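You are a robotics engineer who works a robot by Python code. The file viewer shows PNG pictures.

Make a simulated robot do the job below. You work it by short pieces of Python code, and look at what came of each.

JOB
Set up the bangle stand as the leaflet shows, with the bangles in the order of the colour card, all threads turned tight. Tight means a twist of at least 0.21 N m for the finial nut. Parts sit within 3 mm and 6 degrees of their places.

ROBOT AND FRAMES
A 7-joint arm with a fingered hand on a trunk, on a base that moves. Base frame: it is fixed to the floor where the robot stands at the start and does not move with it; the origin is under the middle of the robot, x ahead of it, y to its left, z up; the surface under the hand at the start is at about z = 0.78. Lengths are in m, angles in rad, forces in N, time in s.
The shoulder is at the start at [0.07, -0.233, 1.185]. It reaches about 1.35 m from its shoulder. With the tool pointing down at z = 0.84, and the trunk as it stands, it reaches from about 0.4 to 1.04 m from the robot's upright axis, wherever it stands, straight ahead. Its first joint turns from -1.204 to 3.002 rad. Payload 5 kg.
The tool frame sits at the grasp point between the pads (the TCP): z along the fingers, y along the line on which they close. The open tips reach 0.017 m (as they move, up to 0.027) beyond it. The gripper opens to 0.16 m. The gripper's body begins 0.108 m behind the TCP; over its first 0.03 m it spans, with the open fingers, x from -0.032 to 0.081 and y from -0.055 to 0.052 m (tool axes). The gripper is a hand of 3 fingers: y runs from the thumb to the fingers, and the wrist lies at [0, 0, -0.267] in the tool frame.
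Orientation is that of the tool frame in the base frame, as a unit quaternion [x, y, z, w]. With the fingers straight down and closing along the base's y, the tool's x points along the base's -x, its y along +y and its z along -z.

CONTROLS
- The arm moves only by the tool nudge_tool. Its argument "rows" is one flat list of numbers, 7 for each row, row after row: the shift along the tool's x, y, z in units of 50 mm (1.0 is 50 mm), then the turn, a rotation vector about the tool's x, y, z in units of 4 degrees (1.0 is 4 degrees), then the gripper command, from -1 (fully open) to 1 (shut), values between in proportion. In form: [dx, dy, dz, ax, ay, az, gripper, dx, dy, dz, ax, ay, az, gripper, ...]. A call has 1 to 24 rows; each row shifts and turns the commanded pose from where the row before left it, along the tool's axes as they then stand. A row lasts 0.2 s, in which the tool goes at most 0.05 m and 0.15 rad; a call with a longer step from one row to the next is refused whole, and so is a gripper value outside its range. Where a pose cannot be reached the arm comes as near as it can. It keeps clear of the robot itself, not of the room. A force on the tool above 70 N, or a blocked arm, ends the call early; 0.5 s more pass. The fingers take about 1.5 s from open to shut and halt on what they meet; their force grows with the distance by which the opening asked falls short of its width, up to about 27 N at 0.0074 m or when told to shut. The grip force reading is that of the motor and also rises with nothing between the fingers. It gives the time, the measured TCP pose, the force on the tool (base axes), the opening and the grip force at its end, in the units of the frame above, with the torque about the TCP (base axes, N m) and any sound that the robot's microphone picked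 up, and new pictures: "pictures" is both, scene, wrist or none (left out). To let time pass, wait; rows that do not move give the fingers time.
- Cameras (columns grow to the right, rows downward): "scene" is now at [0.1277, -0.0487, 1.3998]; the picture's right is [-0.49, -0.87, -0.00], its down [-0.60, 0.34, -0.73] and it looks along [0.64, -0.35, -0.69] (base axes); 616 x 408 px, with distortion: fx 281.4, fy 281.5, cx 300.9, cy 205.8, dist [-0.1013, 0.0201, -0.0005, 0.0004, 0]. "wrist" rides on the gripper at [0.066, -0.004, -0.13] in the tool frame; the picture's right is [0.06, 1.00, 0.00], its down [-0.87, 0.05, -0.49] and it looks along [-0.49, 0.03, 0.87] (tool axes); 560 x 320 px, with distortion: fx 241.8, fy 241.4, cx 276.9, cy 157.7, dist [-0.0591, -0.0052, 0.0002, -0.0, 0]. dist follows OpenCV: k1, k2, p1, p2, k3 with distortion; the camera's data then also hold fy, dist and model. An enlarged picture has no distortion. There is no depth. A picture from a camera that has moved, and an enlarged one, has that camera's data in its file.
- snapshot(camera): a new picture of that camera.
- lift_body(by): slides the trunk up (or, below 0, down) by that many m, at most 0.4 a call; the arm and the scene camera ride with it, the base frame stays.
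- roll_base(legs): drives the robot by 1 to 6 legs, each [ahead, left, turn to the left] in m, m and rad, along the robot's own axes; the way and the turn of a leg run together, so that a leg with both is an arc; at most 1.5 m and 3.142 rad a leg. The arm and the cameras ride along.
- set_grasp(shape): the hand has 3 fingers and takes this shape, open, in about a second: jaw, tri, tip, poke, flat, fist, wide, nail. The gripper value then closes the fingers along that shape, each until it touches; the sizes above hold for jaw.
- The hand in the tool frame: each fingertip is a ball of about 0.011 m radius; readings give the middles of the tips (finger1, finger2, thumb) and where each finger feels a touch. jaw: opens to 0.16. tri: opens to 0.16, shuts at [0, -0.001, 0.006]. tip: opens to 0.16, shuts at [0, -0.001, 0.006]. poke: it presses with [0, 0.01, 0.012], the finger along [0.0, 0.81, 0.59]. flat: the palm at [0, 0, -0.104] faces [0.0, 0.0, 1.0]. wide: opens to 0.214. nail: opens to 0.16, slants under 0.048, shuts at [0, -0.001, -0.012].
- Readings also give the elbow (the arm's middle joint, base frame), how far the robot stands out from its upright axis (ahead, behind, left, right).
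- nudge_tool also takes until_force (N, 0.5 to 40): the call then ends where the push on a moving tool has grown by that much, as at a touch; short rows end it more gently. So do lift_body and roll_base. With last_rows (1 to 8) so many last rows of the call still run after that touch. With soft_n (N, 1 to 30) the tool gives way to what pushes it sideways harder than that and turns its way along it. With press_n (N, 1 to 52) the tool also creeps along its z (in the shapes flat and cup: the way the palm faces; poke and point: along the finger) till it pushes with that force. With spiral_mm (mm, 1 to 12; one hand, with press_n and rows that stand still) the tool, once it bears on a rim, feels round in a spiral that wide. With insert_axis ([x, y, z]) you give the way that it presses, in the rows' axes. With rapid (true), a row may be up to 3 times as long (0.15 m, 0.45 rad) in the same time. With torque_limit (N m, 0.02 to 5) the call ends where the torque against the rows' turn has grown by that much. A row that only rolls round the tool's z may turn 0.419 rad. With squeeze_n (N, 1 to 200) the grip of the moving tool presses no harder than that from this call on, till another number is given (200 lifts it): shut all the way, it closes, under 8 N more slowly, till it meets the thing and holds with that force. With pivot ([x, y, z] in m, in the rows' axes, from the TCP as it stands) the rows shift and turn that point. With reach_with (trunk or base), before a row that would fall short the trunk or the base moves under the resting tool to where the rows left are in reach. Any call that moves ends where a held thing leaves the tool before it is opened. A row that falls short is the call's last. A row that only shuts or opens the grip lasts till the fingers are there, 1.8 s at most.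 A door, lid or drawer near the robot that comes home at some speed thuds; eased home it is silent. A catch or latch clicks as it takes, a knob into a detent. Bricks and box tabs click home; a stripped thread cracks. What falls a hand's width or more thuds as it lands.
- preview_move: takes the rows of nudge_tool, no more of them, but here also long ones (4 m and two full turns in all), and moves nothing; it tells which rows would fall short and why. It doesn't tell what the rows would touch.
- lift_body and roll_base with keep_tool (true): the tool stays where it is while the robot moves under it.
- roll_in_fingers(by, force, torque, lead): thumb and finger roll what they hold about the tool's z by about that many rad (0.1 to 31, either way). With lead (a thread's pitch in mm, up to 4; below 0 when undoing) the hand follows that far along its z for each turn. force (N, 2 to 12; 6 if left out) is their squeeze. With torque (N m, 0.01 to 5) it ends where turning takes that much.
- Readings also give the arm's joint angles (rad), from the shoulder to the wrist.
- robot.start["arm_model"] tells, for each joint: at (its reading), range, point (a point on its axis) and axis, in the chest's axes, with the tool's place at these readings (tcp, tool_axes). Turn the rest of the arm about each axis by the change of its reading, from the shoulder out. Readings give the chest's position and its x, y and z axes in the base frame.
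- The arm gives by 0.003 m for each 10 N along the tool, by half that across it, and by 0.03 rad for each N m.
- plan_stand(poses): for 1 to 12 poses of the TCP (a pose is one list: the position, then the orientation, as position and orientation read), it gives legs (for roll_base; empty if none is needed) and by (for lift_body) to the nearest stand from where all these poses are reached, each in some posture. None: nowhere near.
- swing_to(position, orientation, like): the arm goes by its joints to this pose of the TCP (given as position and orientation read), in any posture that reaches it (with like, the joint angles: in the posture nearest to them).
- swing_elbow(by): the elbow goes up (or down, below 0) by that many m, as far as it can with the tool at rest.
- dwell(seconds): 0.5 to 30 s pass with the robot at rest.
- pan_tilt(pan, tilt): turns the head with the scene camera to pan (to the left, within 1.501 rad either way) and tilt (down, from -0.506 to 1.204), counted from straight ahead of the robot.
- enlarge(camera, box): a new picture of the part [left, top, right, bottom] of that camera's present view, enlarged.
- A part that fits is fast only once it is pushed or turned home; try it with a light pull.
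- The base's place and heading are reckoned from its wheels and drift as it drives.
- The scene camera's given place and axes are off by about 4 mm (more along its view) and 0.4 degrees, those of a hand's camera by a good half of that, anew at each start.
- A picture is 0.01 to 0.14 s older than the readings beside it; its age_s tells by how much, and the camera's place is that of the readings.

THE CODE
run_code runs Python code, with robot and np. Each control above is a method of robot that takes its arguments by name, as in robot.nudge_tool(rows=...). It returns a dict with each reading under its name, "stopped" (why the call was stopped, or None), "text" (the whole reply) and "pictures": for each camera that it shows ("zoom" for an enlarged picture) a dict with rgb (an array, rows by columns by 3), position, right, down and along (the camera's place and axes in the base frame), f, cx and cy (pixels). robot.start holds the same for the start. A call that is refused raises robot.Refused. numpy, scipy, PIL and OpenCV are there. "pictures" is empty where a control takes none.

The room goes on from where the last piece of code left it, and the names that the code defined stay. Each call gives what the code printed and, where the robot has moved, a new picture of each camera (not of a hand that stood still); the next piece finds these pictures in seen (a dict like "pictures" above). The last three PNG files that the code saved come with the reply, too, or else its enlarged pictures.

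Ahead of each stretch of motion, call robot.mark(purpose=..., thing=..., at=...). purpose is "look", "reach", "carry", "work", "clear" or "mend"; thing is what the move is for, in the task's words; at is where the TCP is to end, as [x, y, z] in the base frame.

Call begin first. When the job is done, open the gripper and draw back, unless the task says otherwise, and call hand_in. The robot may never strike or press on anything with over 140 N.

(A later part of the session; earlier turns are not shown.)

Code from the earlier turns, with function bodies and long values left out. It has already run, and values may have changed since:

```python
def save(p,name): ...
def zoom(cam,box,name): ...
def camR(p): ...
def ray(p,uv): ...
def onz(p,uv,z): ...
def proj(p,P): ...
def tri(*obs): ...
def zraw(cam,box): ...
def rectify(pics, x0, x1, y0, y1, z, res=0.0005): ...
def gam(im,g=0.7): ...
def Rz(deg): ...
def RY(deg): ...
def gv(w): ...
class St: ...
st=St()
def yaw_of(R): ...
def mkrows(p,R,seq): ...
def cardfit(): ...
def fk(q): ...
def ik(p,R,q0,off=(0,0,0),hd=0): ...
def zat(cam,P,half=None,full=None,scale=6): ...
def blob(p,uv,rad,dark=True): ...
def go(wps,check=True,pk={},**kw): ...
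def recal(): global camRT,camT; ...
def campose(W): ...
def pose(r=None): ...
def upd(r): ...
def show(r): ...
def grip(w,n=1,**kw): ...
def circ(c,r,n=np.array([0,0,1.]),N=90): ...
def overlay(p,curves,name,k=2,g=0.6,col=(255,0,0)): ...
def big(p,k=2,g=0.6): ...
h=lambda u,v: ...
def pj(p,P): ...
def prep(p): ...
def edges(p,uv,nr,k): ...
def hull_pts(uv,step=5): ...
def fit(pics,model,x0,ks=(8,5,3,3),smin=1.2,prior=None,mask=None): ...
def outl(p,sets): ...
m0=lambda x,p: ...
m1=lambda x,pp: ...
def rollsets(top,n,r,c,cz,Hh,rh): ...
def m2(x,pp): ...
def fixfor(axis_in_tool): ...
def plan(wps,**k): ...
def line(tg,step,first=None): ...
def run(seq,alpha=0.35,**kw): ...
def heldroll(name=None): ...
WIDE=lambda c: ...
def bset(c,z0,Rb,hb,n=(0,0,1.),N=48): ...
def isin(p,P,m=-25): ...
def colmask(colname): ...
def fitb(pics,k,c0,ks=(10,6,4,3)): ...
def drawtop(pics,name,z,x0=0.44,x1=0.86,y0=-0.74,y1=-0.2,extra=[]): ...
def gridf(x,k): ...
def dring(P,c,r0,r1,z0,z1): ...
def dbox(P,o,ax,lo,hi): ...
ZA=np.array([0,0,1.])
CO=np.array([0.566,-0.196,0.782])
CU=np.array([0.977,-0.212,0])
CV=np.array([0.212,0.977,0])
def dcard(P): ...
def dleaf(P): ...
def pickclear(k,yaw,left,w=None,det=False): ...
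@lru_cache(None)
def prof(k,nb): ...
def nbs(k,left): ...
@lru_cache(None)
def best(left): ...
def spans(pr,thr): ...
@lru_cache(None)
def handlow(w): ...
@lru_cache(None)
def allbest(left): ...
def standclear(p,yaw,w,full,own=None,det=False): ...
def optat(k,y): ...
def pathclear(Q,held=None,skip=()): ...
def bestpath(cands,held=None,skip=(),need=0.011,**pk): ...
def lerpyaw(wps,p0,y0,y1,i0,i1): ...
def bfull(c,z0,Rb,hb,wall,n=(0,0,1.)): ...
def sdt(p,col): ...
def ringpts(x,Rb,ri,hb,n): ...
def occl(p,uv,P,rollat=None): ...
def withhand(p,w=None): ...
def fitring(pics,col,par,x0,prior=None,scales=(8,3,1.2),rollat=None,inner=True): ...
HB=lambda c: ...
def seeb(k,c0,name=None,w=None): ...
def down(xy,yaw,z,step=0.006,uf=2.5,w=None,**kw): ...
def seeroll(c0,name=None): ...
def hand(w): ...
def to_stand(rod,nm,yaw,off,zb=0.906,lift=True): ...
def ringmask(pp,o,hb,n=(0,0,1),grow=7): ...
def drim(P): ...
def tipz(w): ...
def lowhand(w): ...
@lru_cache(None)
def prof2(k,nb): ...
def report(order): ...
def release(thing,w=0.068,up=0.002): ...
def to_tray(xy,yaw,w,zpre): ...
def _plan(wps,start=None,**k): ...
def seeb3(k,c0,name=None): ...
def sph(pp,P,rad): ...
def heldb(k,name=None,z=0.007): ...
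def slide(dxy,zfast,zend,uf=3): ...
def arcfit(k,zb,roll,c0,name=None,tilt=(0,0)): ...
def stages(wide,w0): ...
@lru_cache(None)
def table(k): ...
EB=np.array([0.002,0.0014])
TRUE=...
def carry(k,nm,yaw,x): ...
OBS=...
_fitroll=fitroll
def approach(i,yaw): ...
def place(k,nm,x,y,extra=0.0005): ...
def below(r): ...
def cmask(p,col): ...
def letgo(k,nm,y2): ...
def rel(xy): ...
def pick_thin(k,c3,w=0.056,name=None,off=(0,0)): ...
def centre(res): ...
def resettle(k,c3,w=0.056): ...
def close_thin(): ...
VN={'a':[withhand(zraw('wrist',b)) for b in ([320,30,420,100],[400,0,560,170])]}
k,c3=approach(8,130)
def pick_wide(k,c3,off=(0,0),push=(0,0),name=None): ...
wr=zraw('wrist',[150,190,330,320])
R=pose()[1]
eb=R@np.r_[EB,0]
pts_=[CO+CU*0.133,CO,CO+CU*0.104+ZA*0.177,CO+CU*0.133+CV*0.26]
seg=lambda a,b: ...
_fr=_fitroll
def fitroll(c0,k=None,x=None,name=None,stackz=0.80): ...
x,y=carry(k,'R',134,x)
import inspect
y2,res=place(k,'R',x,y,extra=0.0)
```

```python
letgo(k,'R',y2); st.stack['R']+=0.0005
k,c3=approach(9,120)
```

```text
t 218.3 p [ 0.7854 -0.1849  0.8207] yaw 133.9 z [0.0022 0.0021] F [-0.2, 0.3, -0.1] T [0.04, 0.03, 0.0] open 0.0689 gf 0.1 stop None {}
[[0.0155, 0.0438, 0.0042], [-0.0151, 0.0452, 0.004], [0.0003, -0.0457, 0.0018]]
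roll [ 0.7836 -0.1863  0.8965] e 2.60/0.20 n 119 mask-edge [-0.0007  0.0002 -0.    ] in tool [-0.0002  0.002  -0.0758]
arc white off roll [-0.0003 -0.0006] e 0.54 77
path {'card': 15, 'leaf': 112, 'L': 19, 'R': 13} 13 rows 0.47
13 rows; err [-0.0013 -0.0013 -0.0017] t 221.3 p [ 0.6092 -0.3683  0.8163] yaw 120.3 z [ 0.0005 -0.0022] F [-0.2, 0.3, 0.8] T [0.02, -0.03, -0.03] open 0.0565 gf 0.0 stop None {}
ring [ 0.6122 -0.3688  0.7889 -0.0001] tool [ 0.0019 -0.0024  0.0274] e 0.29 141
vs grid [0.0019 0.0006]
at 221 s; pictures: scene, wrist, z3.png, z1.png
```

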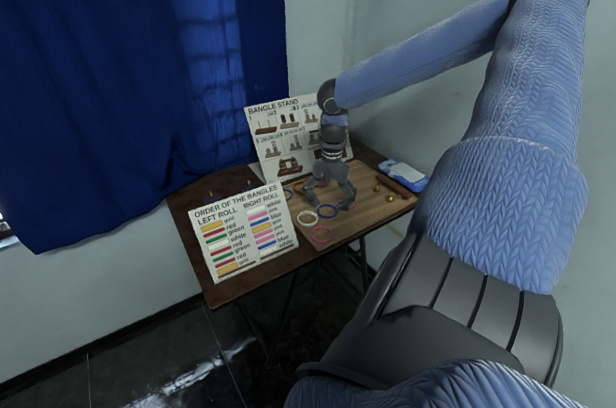

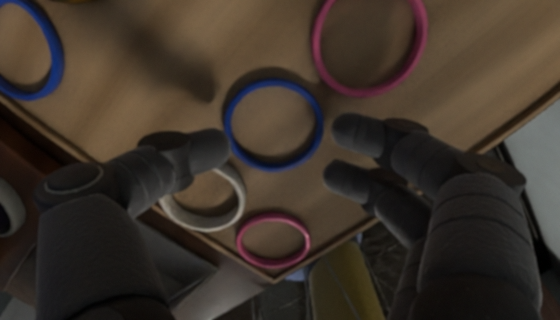

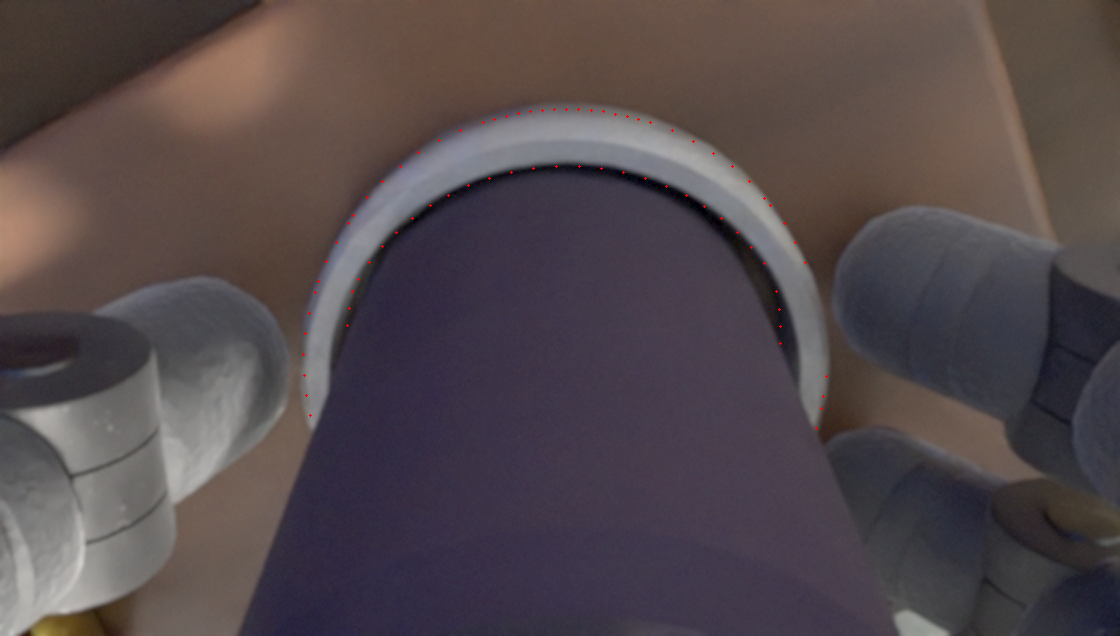

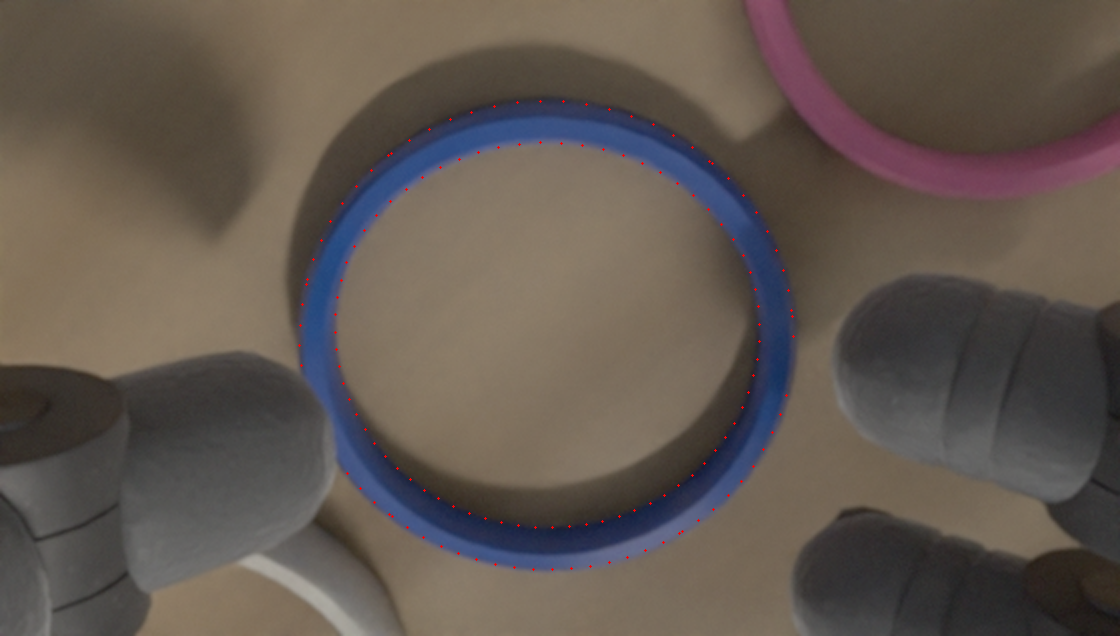

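```python
ok=pick_thin(k,c3);print(ok)
if ok:
    x=heldb(k,None,z=0.0065)
    x,y=carry(k,'R',134,x)
```

```text
t 223.6 p [ 0.6121 -0.3663  0.7954] yaw 120.5 z [-0.0003 -0.0044] F [-0.3, 0.2, 1.5] T [-0.01, 0.0, 0.03] open 0.0565 gf 0.1 stop None {'mean force': [-0.26, 0.1, 0.63], 'touch': [[0.0113, 0.0321, 0.001], [-0.0124, 0.032, 0.0013], [0.0003, -0.0333, 0.0011]]}
ring [ 0.6112 -0.3683  0.7893 -0.0001] tool [0.0012 0.0018 0.0062] e 0.24 119
t 224.7 p [ 0.6116 -0.367   0.7948] yaw 120.4 z [ 0.0024 -0.004 ] F [-0.4, 0.6, 2.5] T [0.02, -0.02, 0.01] open 0.0546 gf 4.6 stop None {'mean force': [-0.01, 0.24, 2.82], 'touch': [[0.0113, 0.0329, 0.0021], [-0.0089, 0.0326, 0.0041], [0.002, -0.0336, 0.0027]]}
touch below centre [0.0093, 0.0112, 0.012] gap 0.07444999999999999
True
held [0.0021 0.0012 0.0058] tilt deg [-0.0541  0.3957] glow -0.0001 e 0.29 123
{'card': 10, 'leaf': 113, 'L': 12}
path {'card': 16, 'leaf': 137, 'L': 47, 'R': 15} 12 rows 0.37
13 rows; err [-0.0007 -0.001  -0.0031] t 227.7 p [ 0.7837 -0.1858  0.9087] yaw 133.8 z [-0.0038  0.0003] F [-0.2, -0.4, -0.9] T [0.01, 0.0, 0.0] open 0.0536 gf 5.0 stop None {'touch': [[0.0097, 0.0325, 0.0031], [-0.0086, 0.0306, 0.0028], [0.0065, -0.0343, 0.0041]]}
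held [0.0021 0.0009 0.0056] tilt deg [ 1.0465 -0.5439] glow 0.0003 e 0.76 126
roll [ 0.7824 -0.1882  0.8934] e 0.54/0.22 n 55 mask-edge [-0.0004  0.0002 -0.0003] in tool [0.0009 0.0025 0.0153]
at 228 s; pictures: scene, wrist, z2.png
```

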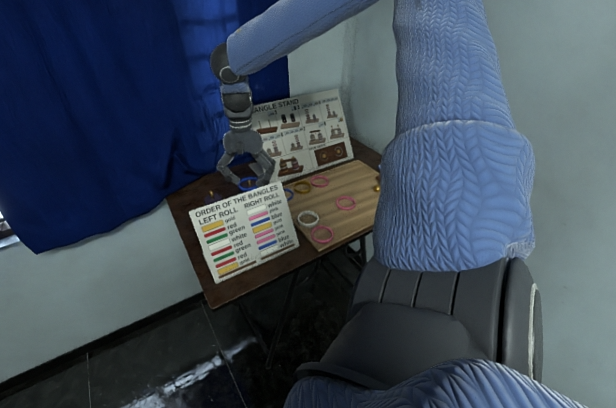

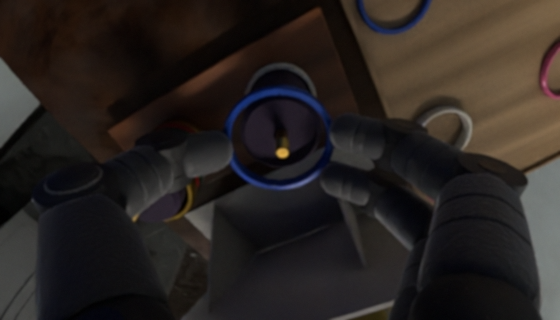

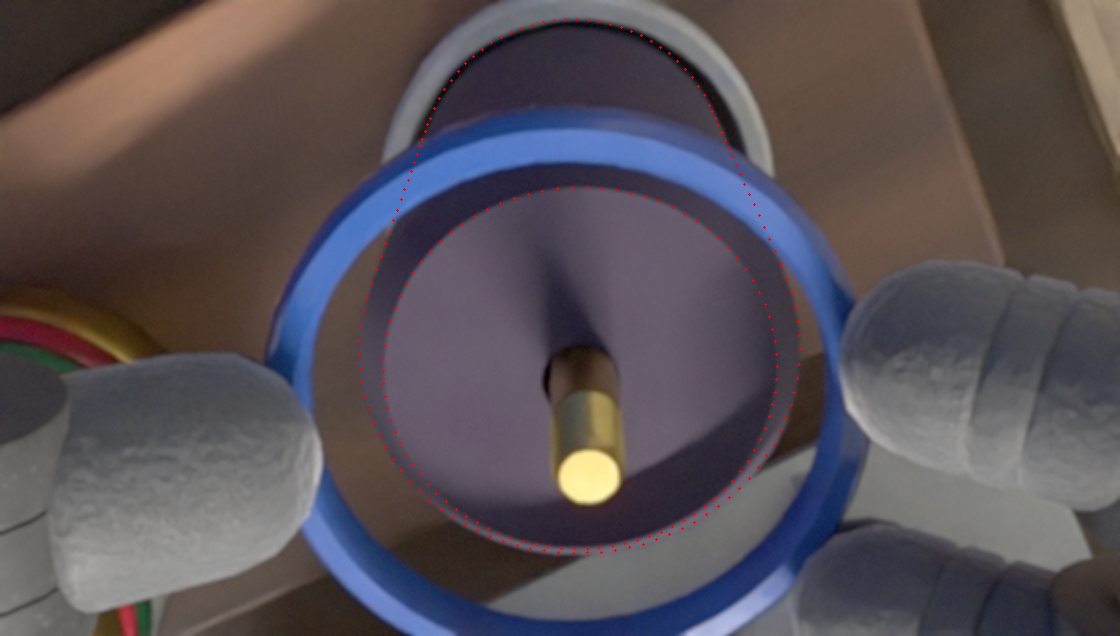

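```python
y2,res=place(k,'R',x,y,extra=0.0)
if st.r['grasp_force']>2 and np.linalg.norm(res)<0.004 and not st.r['stopped']:
    centre(res); letgo(k,'R',y2); st.stack['R']+=0.0006
    k,c3=approach(10,130)
```

```text
correct [-0.0017 -0.0001] [-0.0004  0.0001]
t 229.4 p [ 0.7836 -0.184   0.8325] yaw 133.9 z [-0.0017 -0.0009] F [0.5, -0.6, 0.2] T [0.0, -0.02, 0.01] open 0.0536 gf 4.5 stop None {'touch': [[0.0103, 0.0321, 0.0031], [-0.0094, 0.0317, 0.0029], [0.0057, -0.0338, 0.0038]]}
t 230.2 p [ 0.7849 -0.1829  0.8264] yaw 134.1 z [-0.0013  0.0007] F [0.7, -0.2, 0.4] T [-0.05, 0.0, 0.02] open 0.0536 gf 5.0 stop None {'touch': [[0.0096, 0.0317, 0.0033], [-0.0095, 0.0325, 0.003], [0.0063, -0.0339, 0.0039]]}
roll [ 0.7845 -0.1862  0.8961] e 1.36/0.21 n 103 mask-edge [-0.0004  0.0001  0.0001] in tool [ 0.002   0.0025 -0.0697]
roll-ring in tool [0.     0.0015] gap -0.0002957840675271795
t 231.1 p [ 0.7839 -0.1832  0.8308] yaw 134.1 z [-0.0001  0.0028] F [-0.2, -0.5, -0.2] T [-0.03, -0.02, 0.0] open 0.059 gf 0.1 stop None {}
[[0.0151, 0.0411, -0.0011], [-0.0149, 0.0409, -0.0013], [-0.0006, -0.0423, -0.0029]]
roll [ 0.7846 -0.1868  0.8956] e 2.54/0.15 n 101 mask-edge [-0.0001  0.0001 -0.    ] in tool [ 0.0029  0.0019 -0.0649]
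arc blue off roll [0.0013 0.0013] e 0.90 66
path {'card': 12, 'leaf': 120, 'L': 17, 'R': 23} 15 rows 0.79
15 rows; err [ 0.0011  0.002  -0.0021] t 234.6 p [ 0.5958 -0.4422  0.8159] yaw 130.4 z [0.0009 0.0022] F [0.0, 0.3, 0.0] T [-0.01, -0.01, -0.01] open 0.0565 gf 0.0 stop None {}
ring [ 0.5958 -0.4465  0.7883  0.0001] tool [0.0033 0.0028 0.0276] e 0.26 139
vs grid [0.0009 0.0002]
at 235 s; pictures: scene, wrist, z3.png, z1.png
```

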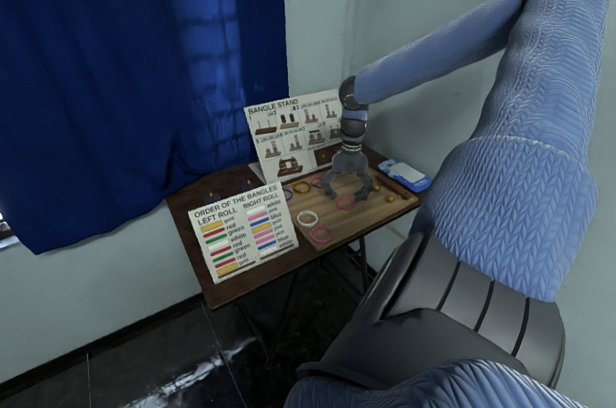

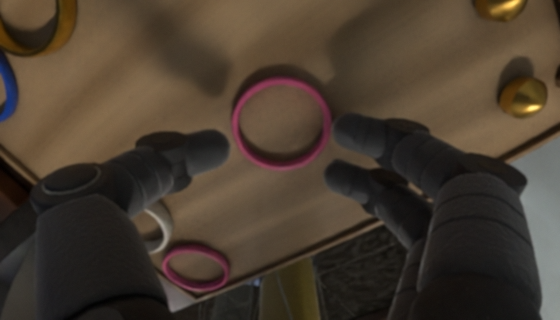

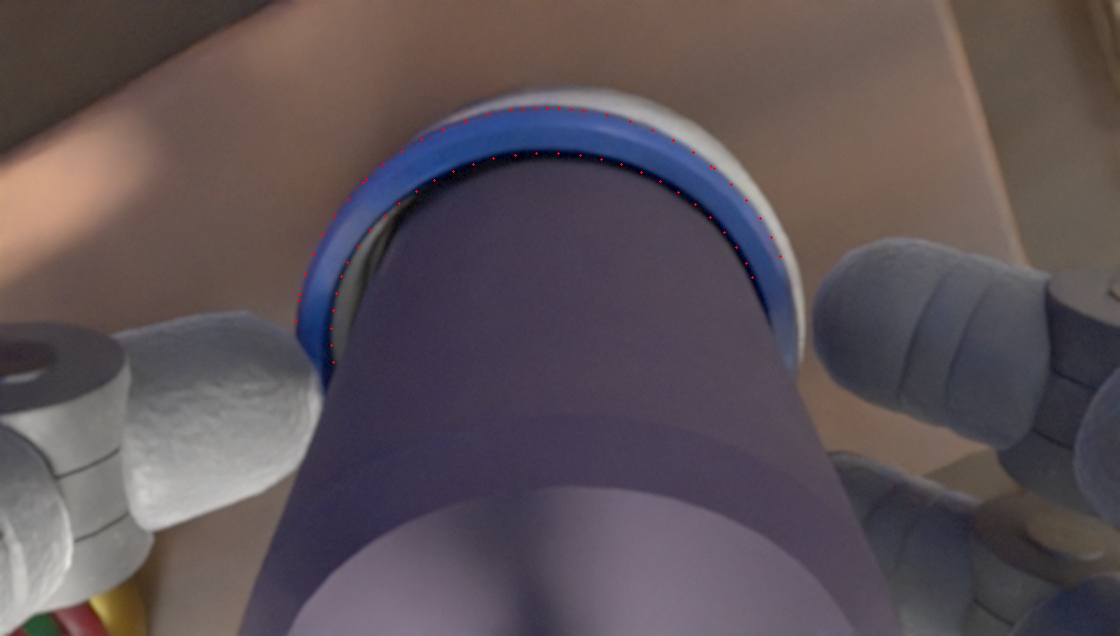

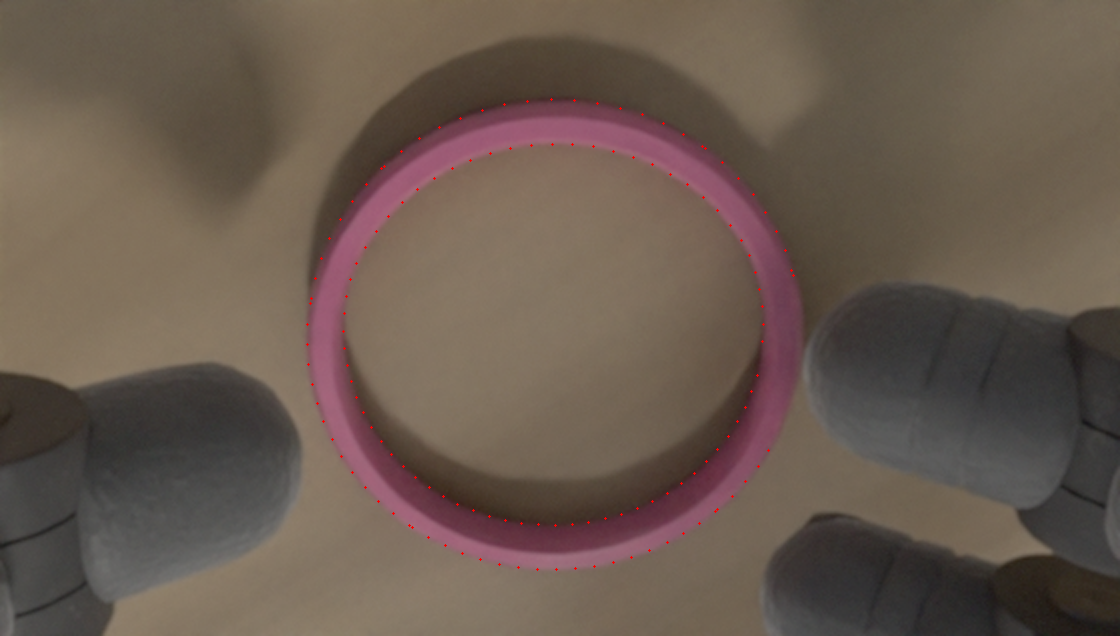

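```python
VN['b']=[zraw('wrist',[460,0,560,60]),zraw('wrist',[470,60,560,130])]
ok=pick_thin(k,c3);print(ok)
if ok:
    x=heldb(k,None,z=0.0065)
    x,y=carry(k,'R',134,x)
```

```text
t 236.9 p [ 0.5945 -0.4442  0.7955] yaw 130.0 z [0.0006 0.0025] F [0.0, 0.4, 1.4] T [0.04, -0.01, -0.01] open 0.0565 gf 0.0 stop None {'mean force': [-0.05, 0.07, 0.64], 'touch': [None, [-0.0117, 0.0319, 0.002], [-0.0006, -0.0332, 0.0015]]}
ring [ 0.5946 -0.4471  0.7889  0.    ] tool [0.0024 0.0018 0.0067] e 0.21 122
t 238.2 p [ 0.5942 -0.4445  0.7954] yaw 130.0 z [0.0014 0.0036] F [0.4, 0.2, 2.3] T [0.03, -0.01, 0.01] open 0.0549 gf 4.7 stop None {'mean force': [-0.28, 0.15, 2.66], 'touch': [[0.0087, 0.0324, 0.0044], [-0.012, 0.0325, 0.0014], [-0.0018, -0.033, 0.0029]]}
touch below centre [0.0103, 0.007, 0.0109] gap 0.07585
False
at 238 s; pictures: scene, wrist, 614_zoom.png, 615_zoom.png, 620_zoom.png
```

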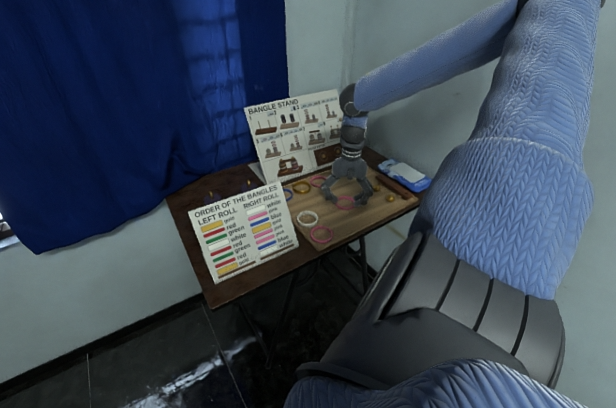

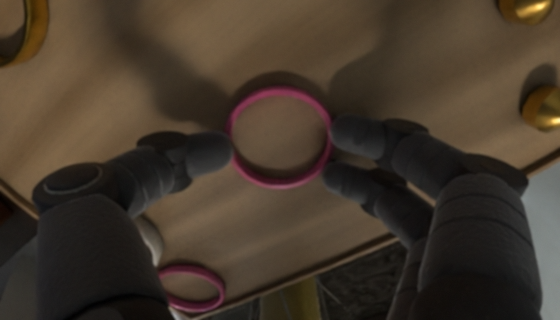

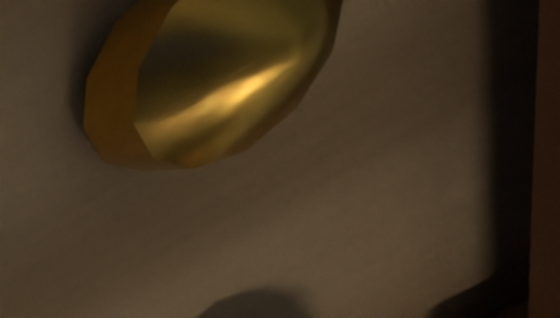

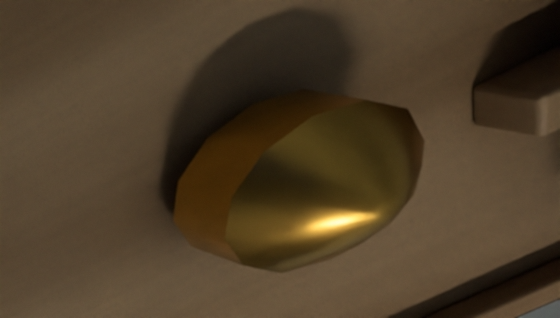

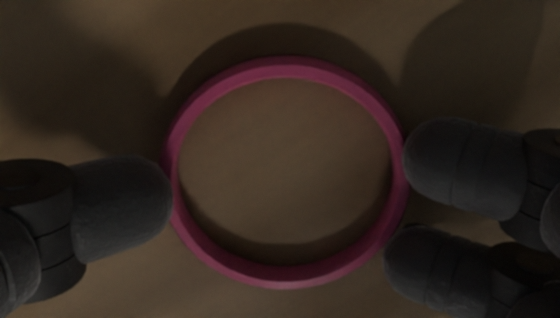

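```python
x=heldb(k,None,z=0.0065)
x,y=carry(k,'R',134,x)
```

```text
held [0.0022 0.0016 0.0062] tilt deg [-0.4606 -0.2594] glow 0.0000 e 0.23 124
{'card': 11, 'leaf': 116, 'L': 13}
path {'card': 27, 'leaf': 137, 'L': 47, 'R': 18} 14 rows 0.43
14 rows; err [0.0041 0.0028 0.0004] t 241.6 p [ 0.7881 -0.182   0.9126] yaw 133.7 z [-0.0007 -0.0014] F [0.7, -0.2, -0.3] T [-0.02, -0.02, 0.02] open 0.0545 gf 5.0 stop None {'touch': [[0.0092, 0.0325, 0.0043], [-0.0094, 0.0314, 0.0046], [-0.0032, -0.0338, 0.0048]]}
held [0.0023 0.0018 0.0065] tilt deg [-2.6701 -0.9656] glow 0.0006 e 0.85 126
roll [ 0.7841 -0.1875  0.893 ] e 0.73/0.33 n 51 mask-edge [-0.0001 -0.0004  0.0006] in tool [0.0012 0.0067 0.0197]
at 242 s; pictures: scene, wrist, z2.png
```

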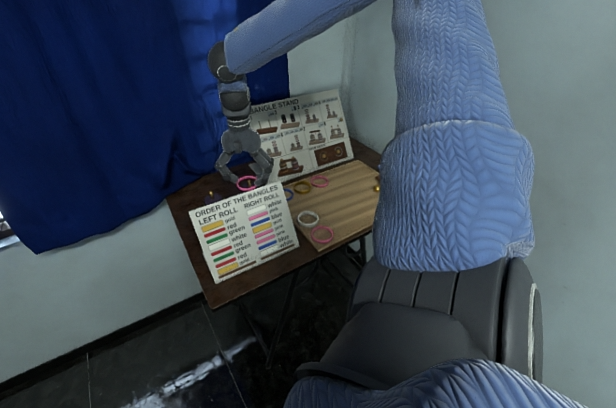

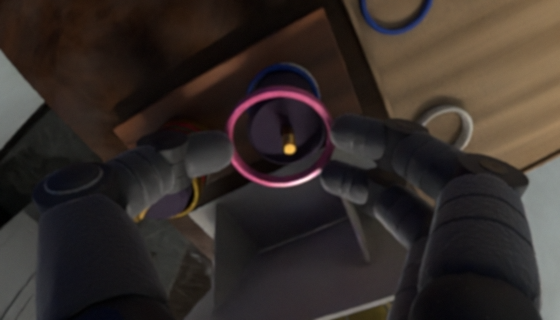

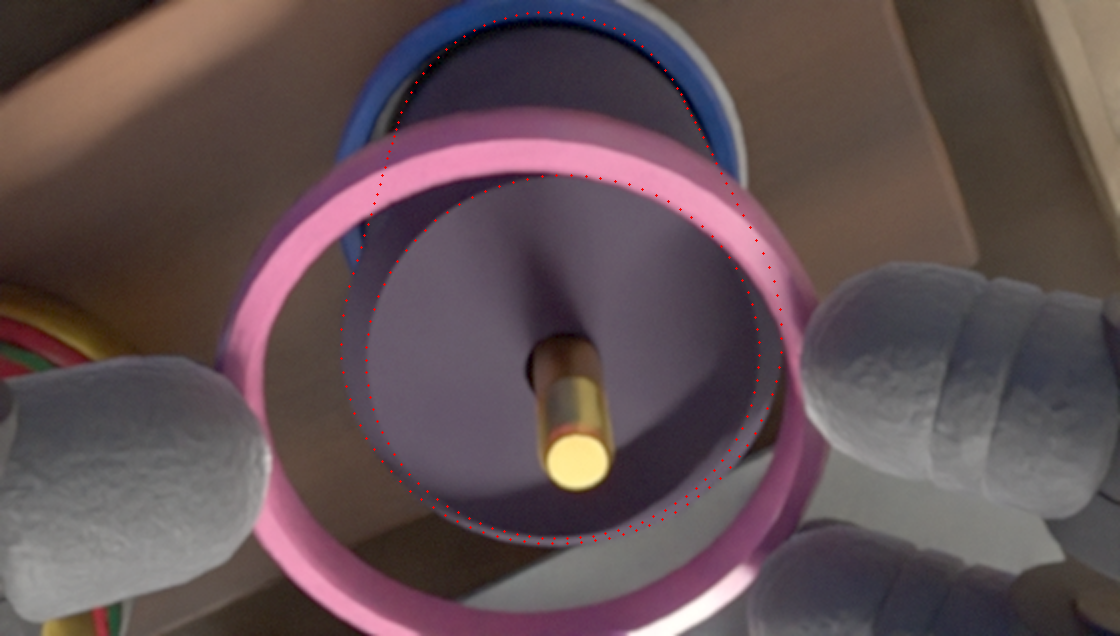

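```python
y2,res=place(k,'R',x,y,extra=0.0)
if st.r['grasp_force']>2 and np.linalg.norm(res)<0.004 and not st.r['stopped']:
    centre(res); letgo(k,'R',y2); st.stack['R']+=0.0004
    k,c3=approach(11,128)
```

```text
correct [-0.0042 -0.0026] [-0.0013 -0.0005]
t 243.3 p [ 0.7818 -0.1855  0.8369] yaw 134.3 z [-0.0026 -0.0003] F [0.4, 1.0, 0.0] T [0.01, -0.01, -0.04] open 0.0545 gf 4.7 stop None {'touch': [[0.0091, 0.0333, 0.0037], [-0.009, 0.032, 0.0054], [-0.0038, -0.0324, 0.0024]]}
t 244.5 p [ 0.7821 -0.1855  0.8339] yaw 134.2 z [-0.0024 -0.001 ] F [0.0, 0.0, 1.0] T [0.0, 0.03, -0.01] open 0.0541 gf 5.2 stop stopped in row 2: the force on the tool changed by as much as was asked; the commanded pose now lies on the row's line, as far along as the tool got {'touch': [[0.0089, 0.0341, 0.0044], [-0.0104, 0.0323, 0.0045], [-0.0032, -0.0331, 0.0047]]}
roll [ 0.7821 -0.1893  0.8949] e 1.76/0.26 n 93 mask-edge [-0.0001 -0.0001 -0.    ] in tool [ 0.0026  0.0028 -0.0609]
roll-ring in tool [0.0003 0.0008] gap -0.000510350412748938
at 245 s; pictures: scene, wrist, 635_zoom.png
```

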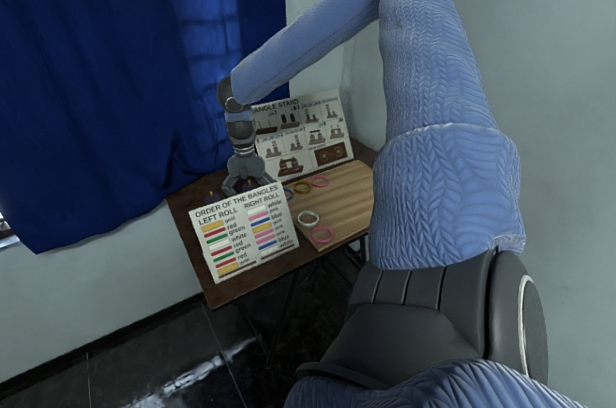

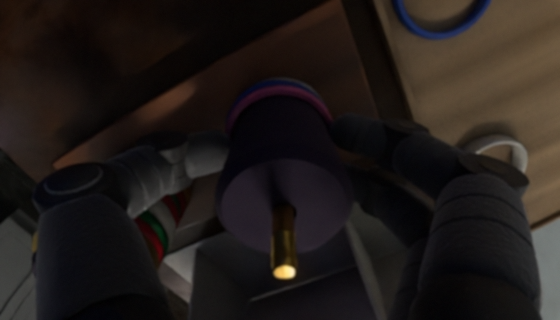

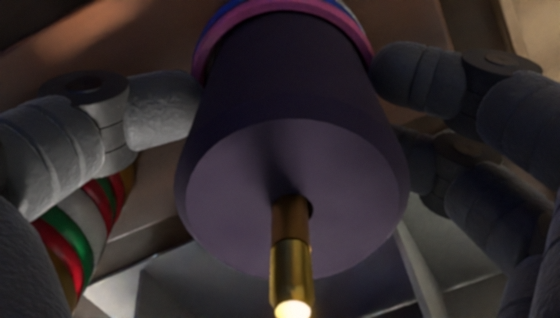

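```python
letgo(k,'R',y2); st.stack['R']+=0.0005
k,c3=approach(11,128)
```

```text
t 245.4 p [ 0.7838 -0.1845  0.8381] yaw 134.2 z [-0.0004 -0.001 ] F [0.1, 0.3, -0.1] T [-0.05, 0.0, 0.01] open 0.059 gf 0.0 stop None {}
[[0.0143, 0.0418, -0.0027], [-0.0151, 0.04, -0.001], [-0.0002, -0.0419, -0.0037]]
roll [ 0.7839 -0.1877  0.8935] e 1.37/0.31 n 89 mask-edge [-0.0003  0.0003 -0.0001] in tool [ 0.0025  0.0022 -0.0554]
arc pink off roll [0.0002 0.0006] e 1.35 63
path {'card': 12, 'leaf': 35, 'L': 19, 'R': 28} 14 rows 0.72
14 rows; err [ 0.0002 -0.0002 -0.0007] t 248.6 p [ 0.7494 -0.4761  0.8173] yaw 128.1 z [0.0062 0.0041] F [0.3, 0.2, -0.7] T [-0.03, 0.0, 0.05] open 0.0561 gf 0.0 stop None {}
ring [ 0.7493 -0.4777  0.7888  0.    ] tool [0.0011 0.0012 0.0285] e 0.22 141
vs grid [0.     0.0007]
at 249 s; pictures: scene, wrist, z3.png, z1.png
```

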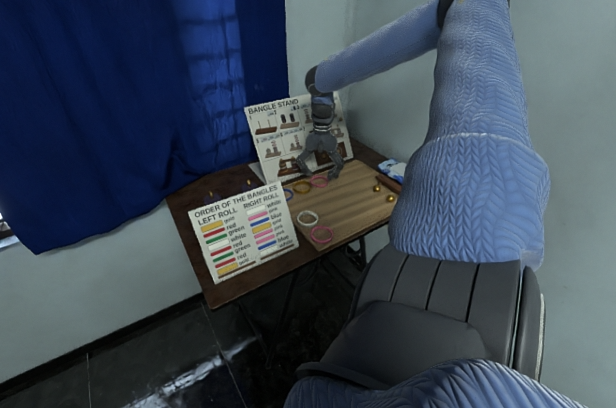

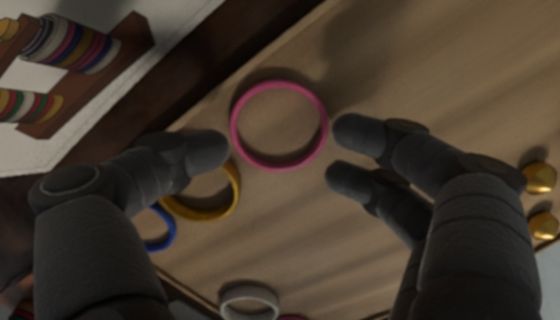

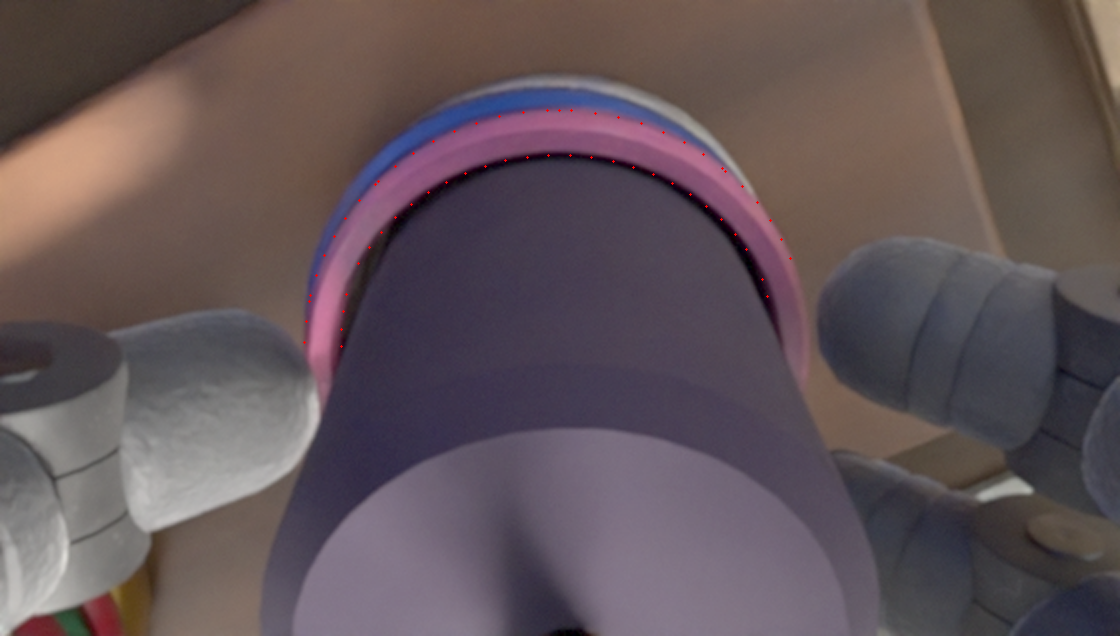

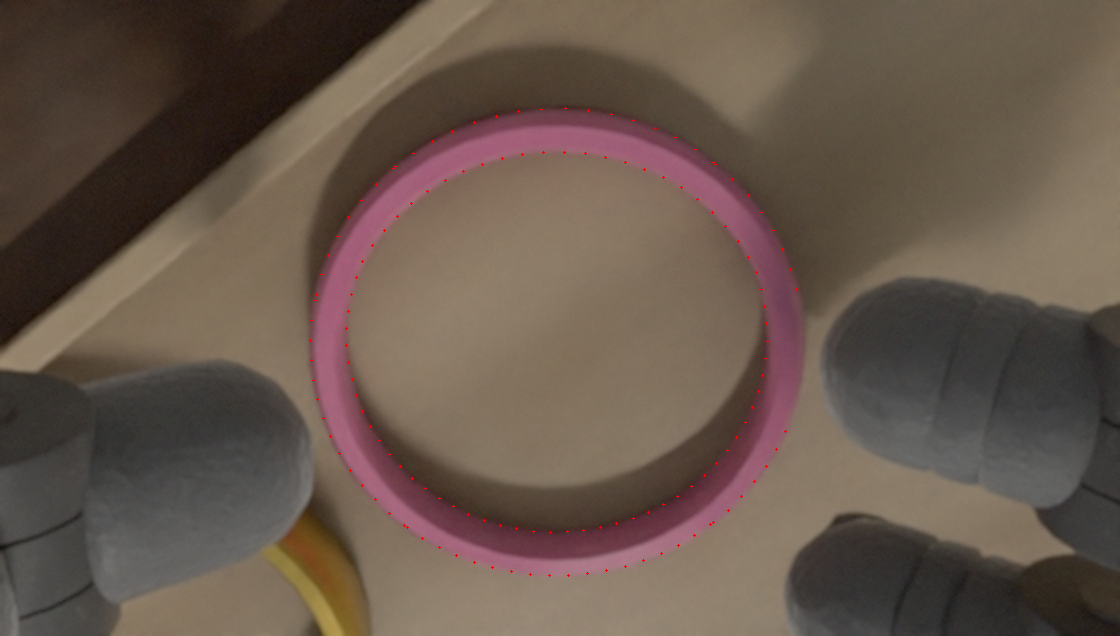

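```python
VN['c']=[zraw('wrist',[500,150,560,250])]
ok=pick_thin(k,c3);print(ok)
def okish():
    d=below(st.r);return all(v is not None for v in d) and d[2]>0.009 and max(d[:2])>0.009 and st.r['grasp_force']>3.5 and st.w==0
if ok or okish():
    x=heldb(k,None,z=0.0065)
    x,y=carry(k,'R',134,x)
```

```text
t 250.9 p [ 0.7494 -0.4766  0.7951] yaw 127.9 z [-0.0003  0.0011] F [-0.4, 0.0, 1.5] T [0.0, 0.01, -0.02] open 0.0561 gf 0.0 stop None {'mean force': [-0.04, 0.07, 0.54], 'touch': [[0.0124, 0.0319, 0.0003], [-0.0114, 0.0324, 0.0026], [-0.0015, -0.0329, 0.0005]]}
ring [ 0.7489 -0.4792  0.7894  0.    ] tool [0.0017 0.002  0.0057] e 0.25 124
t 251.6 p [ 0.7495 -0.4763  0.7952] yaw 127.8 z [-0.0001  0.0007] F [0.6, -1.2, 3.8] T [0.02, 0.07, -0.03] open 0.0553 gf 5.0 stop None {'mean force': [-0.14, -0.07, 2.51], 'touch': [[0.0119, 0.0318, 0.0006], [-0.0119, 0.0324, 0.0015], [0.0001, -0.0325, 0.0011]]}
touch below centre [0.0065, 0.008, 0.0086] gap 0.07605
False
at 252 s; pictures: scene, wrist, 646_zoom.png, 651_zoom.png
```

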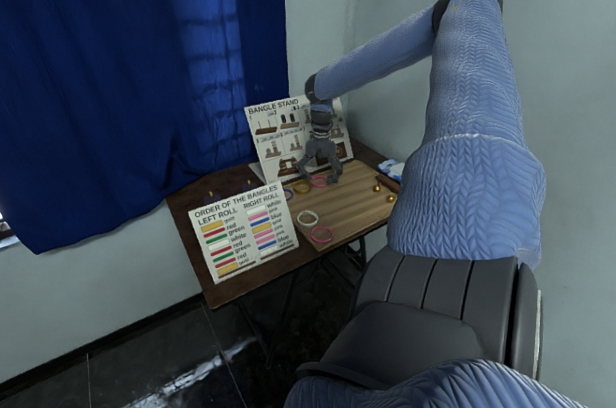

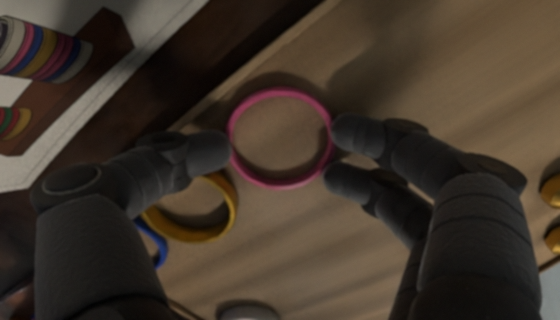

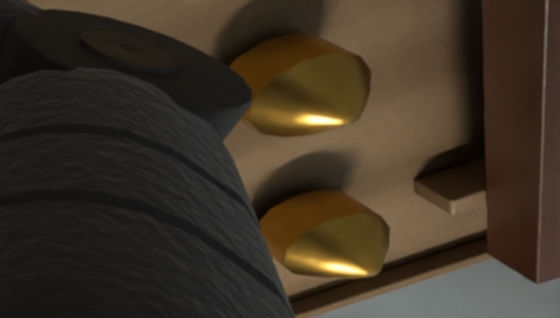

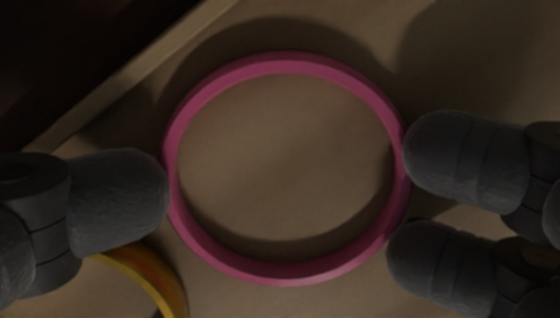

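```python
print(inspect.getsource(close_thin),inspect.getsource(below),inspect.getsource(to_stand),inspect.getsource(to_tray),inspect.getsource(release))
print(st.r['fingertips'])
r=robot.nudge_tool(rows=[0,0,0,0,0,0,1]*3,press_n=2.0,squeeze_n=5);upd(r);show(r);st.w=0
F=np.array(r['fingertips']);print(F,below(r),F[:2,1].mean()-F[2,1]);st.cp,_=pose()
```

```text
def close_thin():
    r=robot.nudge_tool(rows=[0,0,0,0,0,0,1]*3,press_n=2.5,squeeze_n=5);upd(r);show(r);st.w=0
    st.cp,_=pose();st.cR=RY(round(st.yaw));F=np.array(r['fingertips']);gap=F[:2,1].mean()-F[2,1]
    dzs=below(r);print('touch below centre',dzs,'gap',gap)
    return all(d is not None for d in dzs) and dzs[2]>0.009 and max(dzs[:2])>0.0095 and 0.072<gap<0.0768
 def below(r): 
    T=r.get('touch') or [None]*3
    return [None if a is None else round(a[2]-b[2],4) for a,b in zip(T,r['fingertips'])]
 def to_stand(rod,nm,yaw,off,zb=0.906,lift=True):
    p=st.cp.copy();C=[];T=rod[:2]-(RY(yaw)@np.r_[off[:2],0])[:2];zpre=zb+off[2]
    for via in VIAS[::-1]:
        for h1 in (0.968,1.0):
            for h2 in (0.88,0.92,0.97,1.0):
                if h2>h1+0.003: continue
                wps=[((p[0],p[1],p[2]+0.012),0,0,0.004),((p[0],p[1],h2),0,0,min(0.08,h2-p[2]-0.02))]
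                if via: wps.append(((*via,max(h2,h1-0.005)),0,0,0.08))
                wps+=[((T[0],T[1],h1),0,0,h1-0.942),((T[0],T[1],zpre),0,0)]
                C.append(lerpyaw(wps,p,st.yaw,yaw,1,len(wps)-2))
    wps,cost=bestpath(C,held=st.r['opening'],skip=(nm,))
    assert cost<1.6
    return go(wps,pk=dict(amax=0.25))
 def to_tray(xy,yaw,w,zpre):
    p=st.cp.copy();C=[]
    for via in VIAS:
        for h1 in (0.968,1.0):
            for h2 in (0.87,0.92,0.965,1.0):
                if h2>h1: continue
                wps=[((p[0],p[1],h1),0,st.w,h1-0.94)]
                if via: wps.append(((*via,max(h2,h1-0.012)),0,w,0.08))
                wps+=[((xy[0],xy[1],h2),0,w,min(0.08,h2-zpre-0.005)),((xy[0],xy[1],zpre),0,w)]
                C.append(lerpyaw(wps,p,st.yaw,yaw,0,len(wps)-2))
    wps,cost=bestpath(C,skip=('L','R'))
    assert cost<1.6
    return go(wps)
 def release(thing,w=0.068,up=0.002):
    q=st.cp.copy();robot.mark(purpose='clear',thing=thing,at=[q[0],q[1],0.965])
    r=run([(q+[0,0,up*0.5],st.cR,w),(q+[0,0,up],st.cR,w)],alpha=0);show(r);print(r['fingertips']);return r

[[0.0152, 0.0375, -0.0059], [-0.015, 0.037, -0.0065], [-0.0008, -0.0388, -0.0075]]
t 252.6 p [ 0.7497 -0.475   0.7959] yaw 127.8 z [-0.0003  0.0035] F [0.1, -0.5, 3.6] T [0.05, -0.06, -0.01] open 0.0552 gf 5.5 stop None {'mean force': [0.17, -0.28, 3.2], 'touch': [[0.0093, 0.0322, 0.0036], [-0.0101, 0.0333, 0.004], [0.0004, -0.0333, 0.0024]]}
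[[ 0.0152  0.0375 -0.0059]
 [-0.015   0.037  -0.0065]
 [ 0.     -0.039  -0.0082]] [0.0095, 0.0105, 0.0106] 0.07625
at 253 s; pictures: scene, wrist
```

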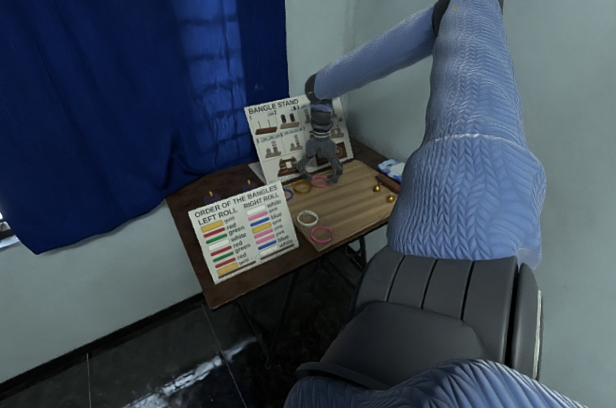

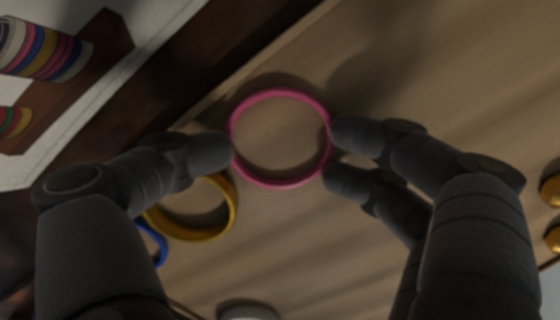

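```python
st.cR=RY(round(st.yaw))
x=heldb(k,None,z=0.0065)
x,y=carry(k,'R',134,x)
```

```text
held [0.0017 0.0017 0.0063] tilt deg [-0.4059  0.1489] glow -0.0000 e 0.29 126
{'card': 12, 'leaf': 120, 'L': 15}
path {'card': 28, 'leaf': 31, 'L': 48, 'R': 17} 13 rows 0.4
14 rows; err [ 0.0004  0.     -0.0018] t 255.8 p [ 0.7841 -0.185   0.9105] yaw 134.0 z [-0.0017  0.002 ] F [-0.1, 0.1, -0.2] T [0.0, 0.01, -0.02] open 0.0547 gf 5.1 stop None {'touch': [[0.0089, 0.0316, 0.0055], [-0.0082, 0.0323, 0.0037], [-0.0057, -0.0337, 0.0051]]}
held [0.0017 0.0015 0.0058] tilt deg [ 1.0081 -0.9476] glow 0.0006 e 1.07 128
roll [ 0.7842 -0.1875  0.8945] e 0.49/0.32 n 57 mask-edge [-0.0007  0.0006 -0.0014] in tool [0.0019 0.0017 0.0161]
at 256 s; pictures: scene, wrist, z2.png
```

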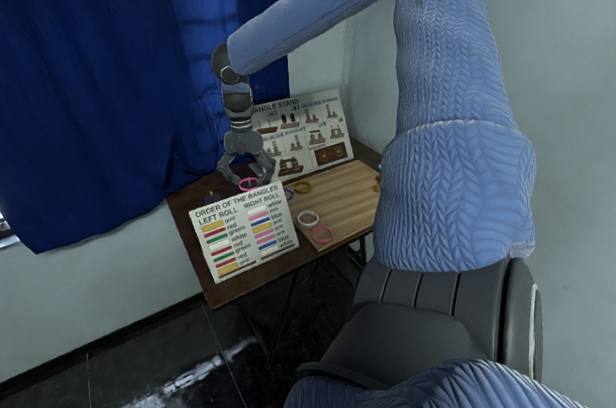

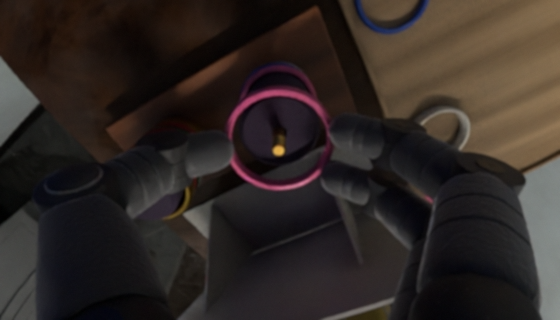

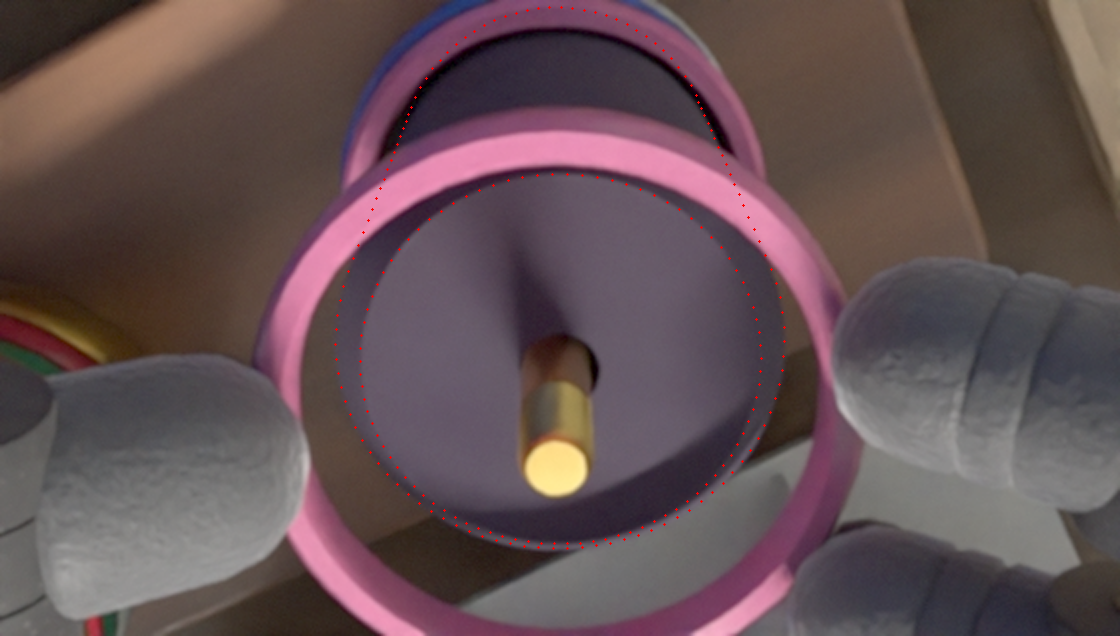

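```python
y2,res=place(k,'R',x,y,extra=0.0)
def landed(y2,x,nm='R'):
    return (pose()[0][2]-y2[2])+0.8945-st.stack[nm]-x[2]<0.003
if st.r['grasp_force']>2 and np.linalg.norm(res)<0.004 and landed(y2,x):
    centre(res); letgo(k,'R',y2); st.stack['R']+=0.0004
    k,c3=approach(12,132)
```

```text
correct [ 0.0001 -0.0002] [-0.0001  0.    ]
t 257.4 p [ 0.7825 -0.1864  0.846 ] yaw 134.0 z [-0.0021  0.002 ] F [2.1, 1.4, -0.1] T [-0.01, 0.02, -0.01] open 0.054 gf 5.1 stop None {'touch': [[0.0094, 0.0325, 0.0037], [-0.0093, 0.0323, 0.0042], [-0.0032, -0.0313, -0.0021]]}
t 258.6 p [ 0.7827 -0.1852  0.8423] yaw 134.0 z [-0.0004  0.003 ] F [0.5, 0.0, 1.8] T [0.03, -0.05, 0.01] open 0.0543 gf 5.0 stop stopped in row 2: the force on the tool changed by as much as was asked; the commanded pose now lies on the row's line, as far along as the tool got {'touch': [[0.0091, 0.0312, 0.0039], [-0.0092, 0.0327, 0.0036], [-0.0044, -0.0326, 0.0032]]}
roll [ 0.782  -0.1871  0.8953] e 1.27/0.29 n 84 mask-edge [-0.0003  0.0002 -0.    ] in tool [ 0.0007  0.0017 -0.053 ]
roll-ring in tool [-0.0009  0.0003] gap 0.0001167706005561972
t 259.6 p [ 0.7852 -0.186   0.8471] yaw 134.0 z [-0.0011  0.0022] F [-0.5, -0.6, 0.8] T [-0.02, 0.01, -0.01] open 0.0605 gf 0.1 stop None {}
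[[0.0151, 0.0414, -0.0013], [-0.0148, 0.0415, -0.0014], [0.0, -0.0413, -0.0028]]
roll [ 0.7842 -0.1881  0.8958] e 1.55/0.39 n 84 mask-edge [-0.0005  0.0003 -0.0003] in tool [ 0.0006  0.0021 -0.0487]
arc pink off roll [ 0.0015 -0.0004] e 1.51 71
path {'card': 14, 'leaf': 40, 'L': 22, 'R': 26} 12 rows 0.5
12 rows; err [-0.0004 -0.0019 -0.0002] t 262.4 p [ 0.7646 -0.4006  0.8258] yaw 131.8 z [ 0.0001 -0.005 ] F [0.8, -0.5, -0.3] T [0.02, -0.01, 0.0] open 0.0672 gf 0.0 stop None {}
ring [ 0.7656 -0.4018  0.7893  0.0001] tool [ 0.0014 -0.0001  0.0366] e 0.32 146
vs grid [ 0.0003 -0.0007]
at 262 s; pictures: scene, wrist, z3.png, z1.png
```

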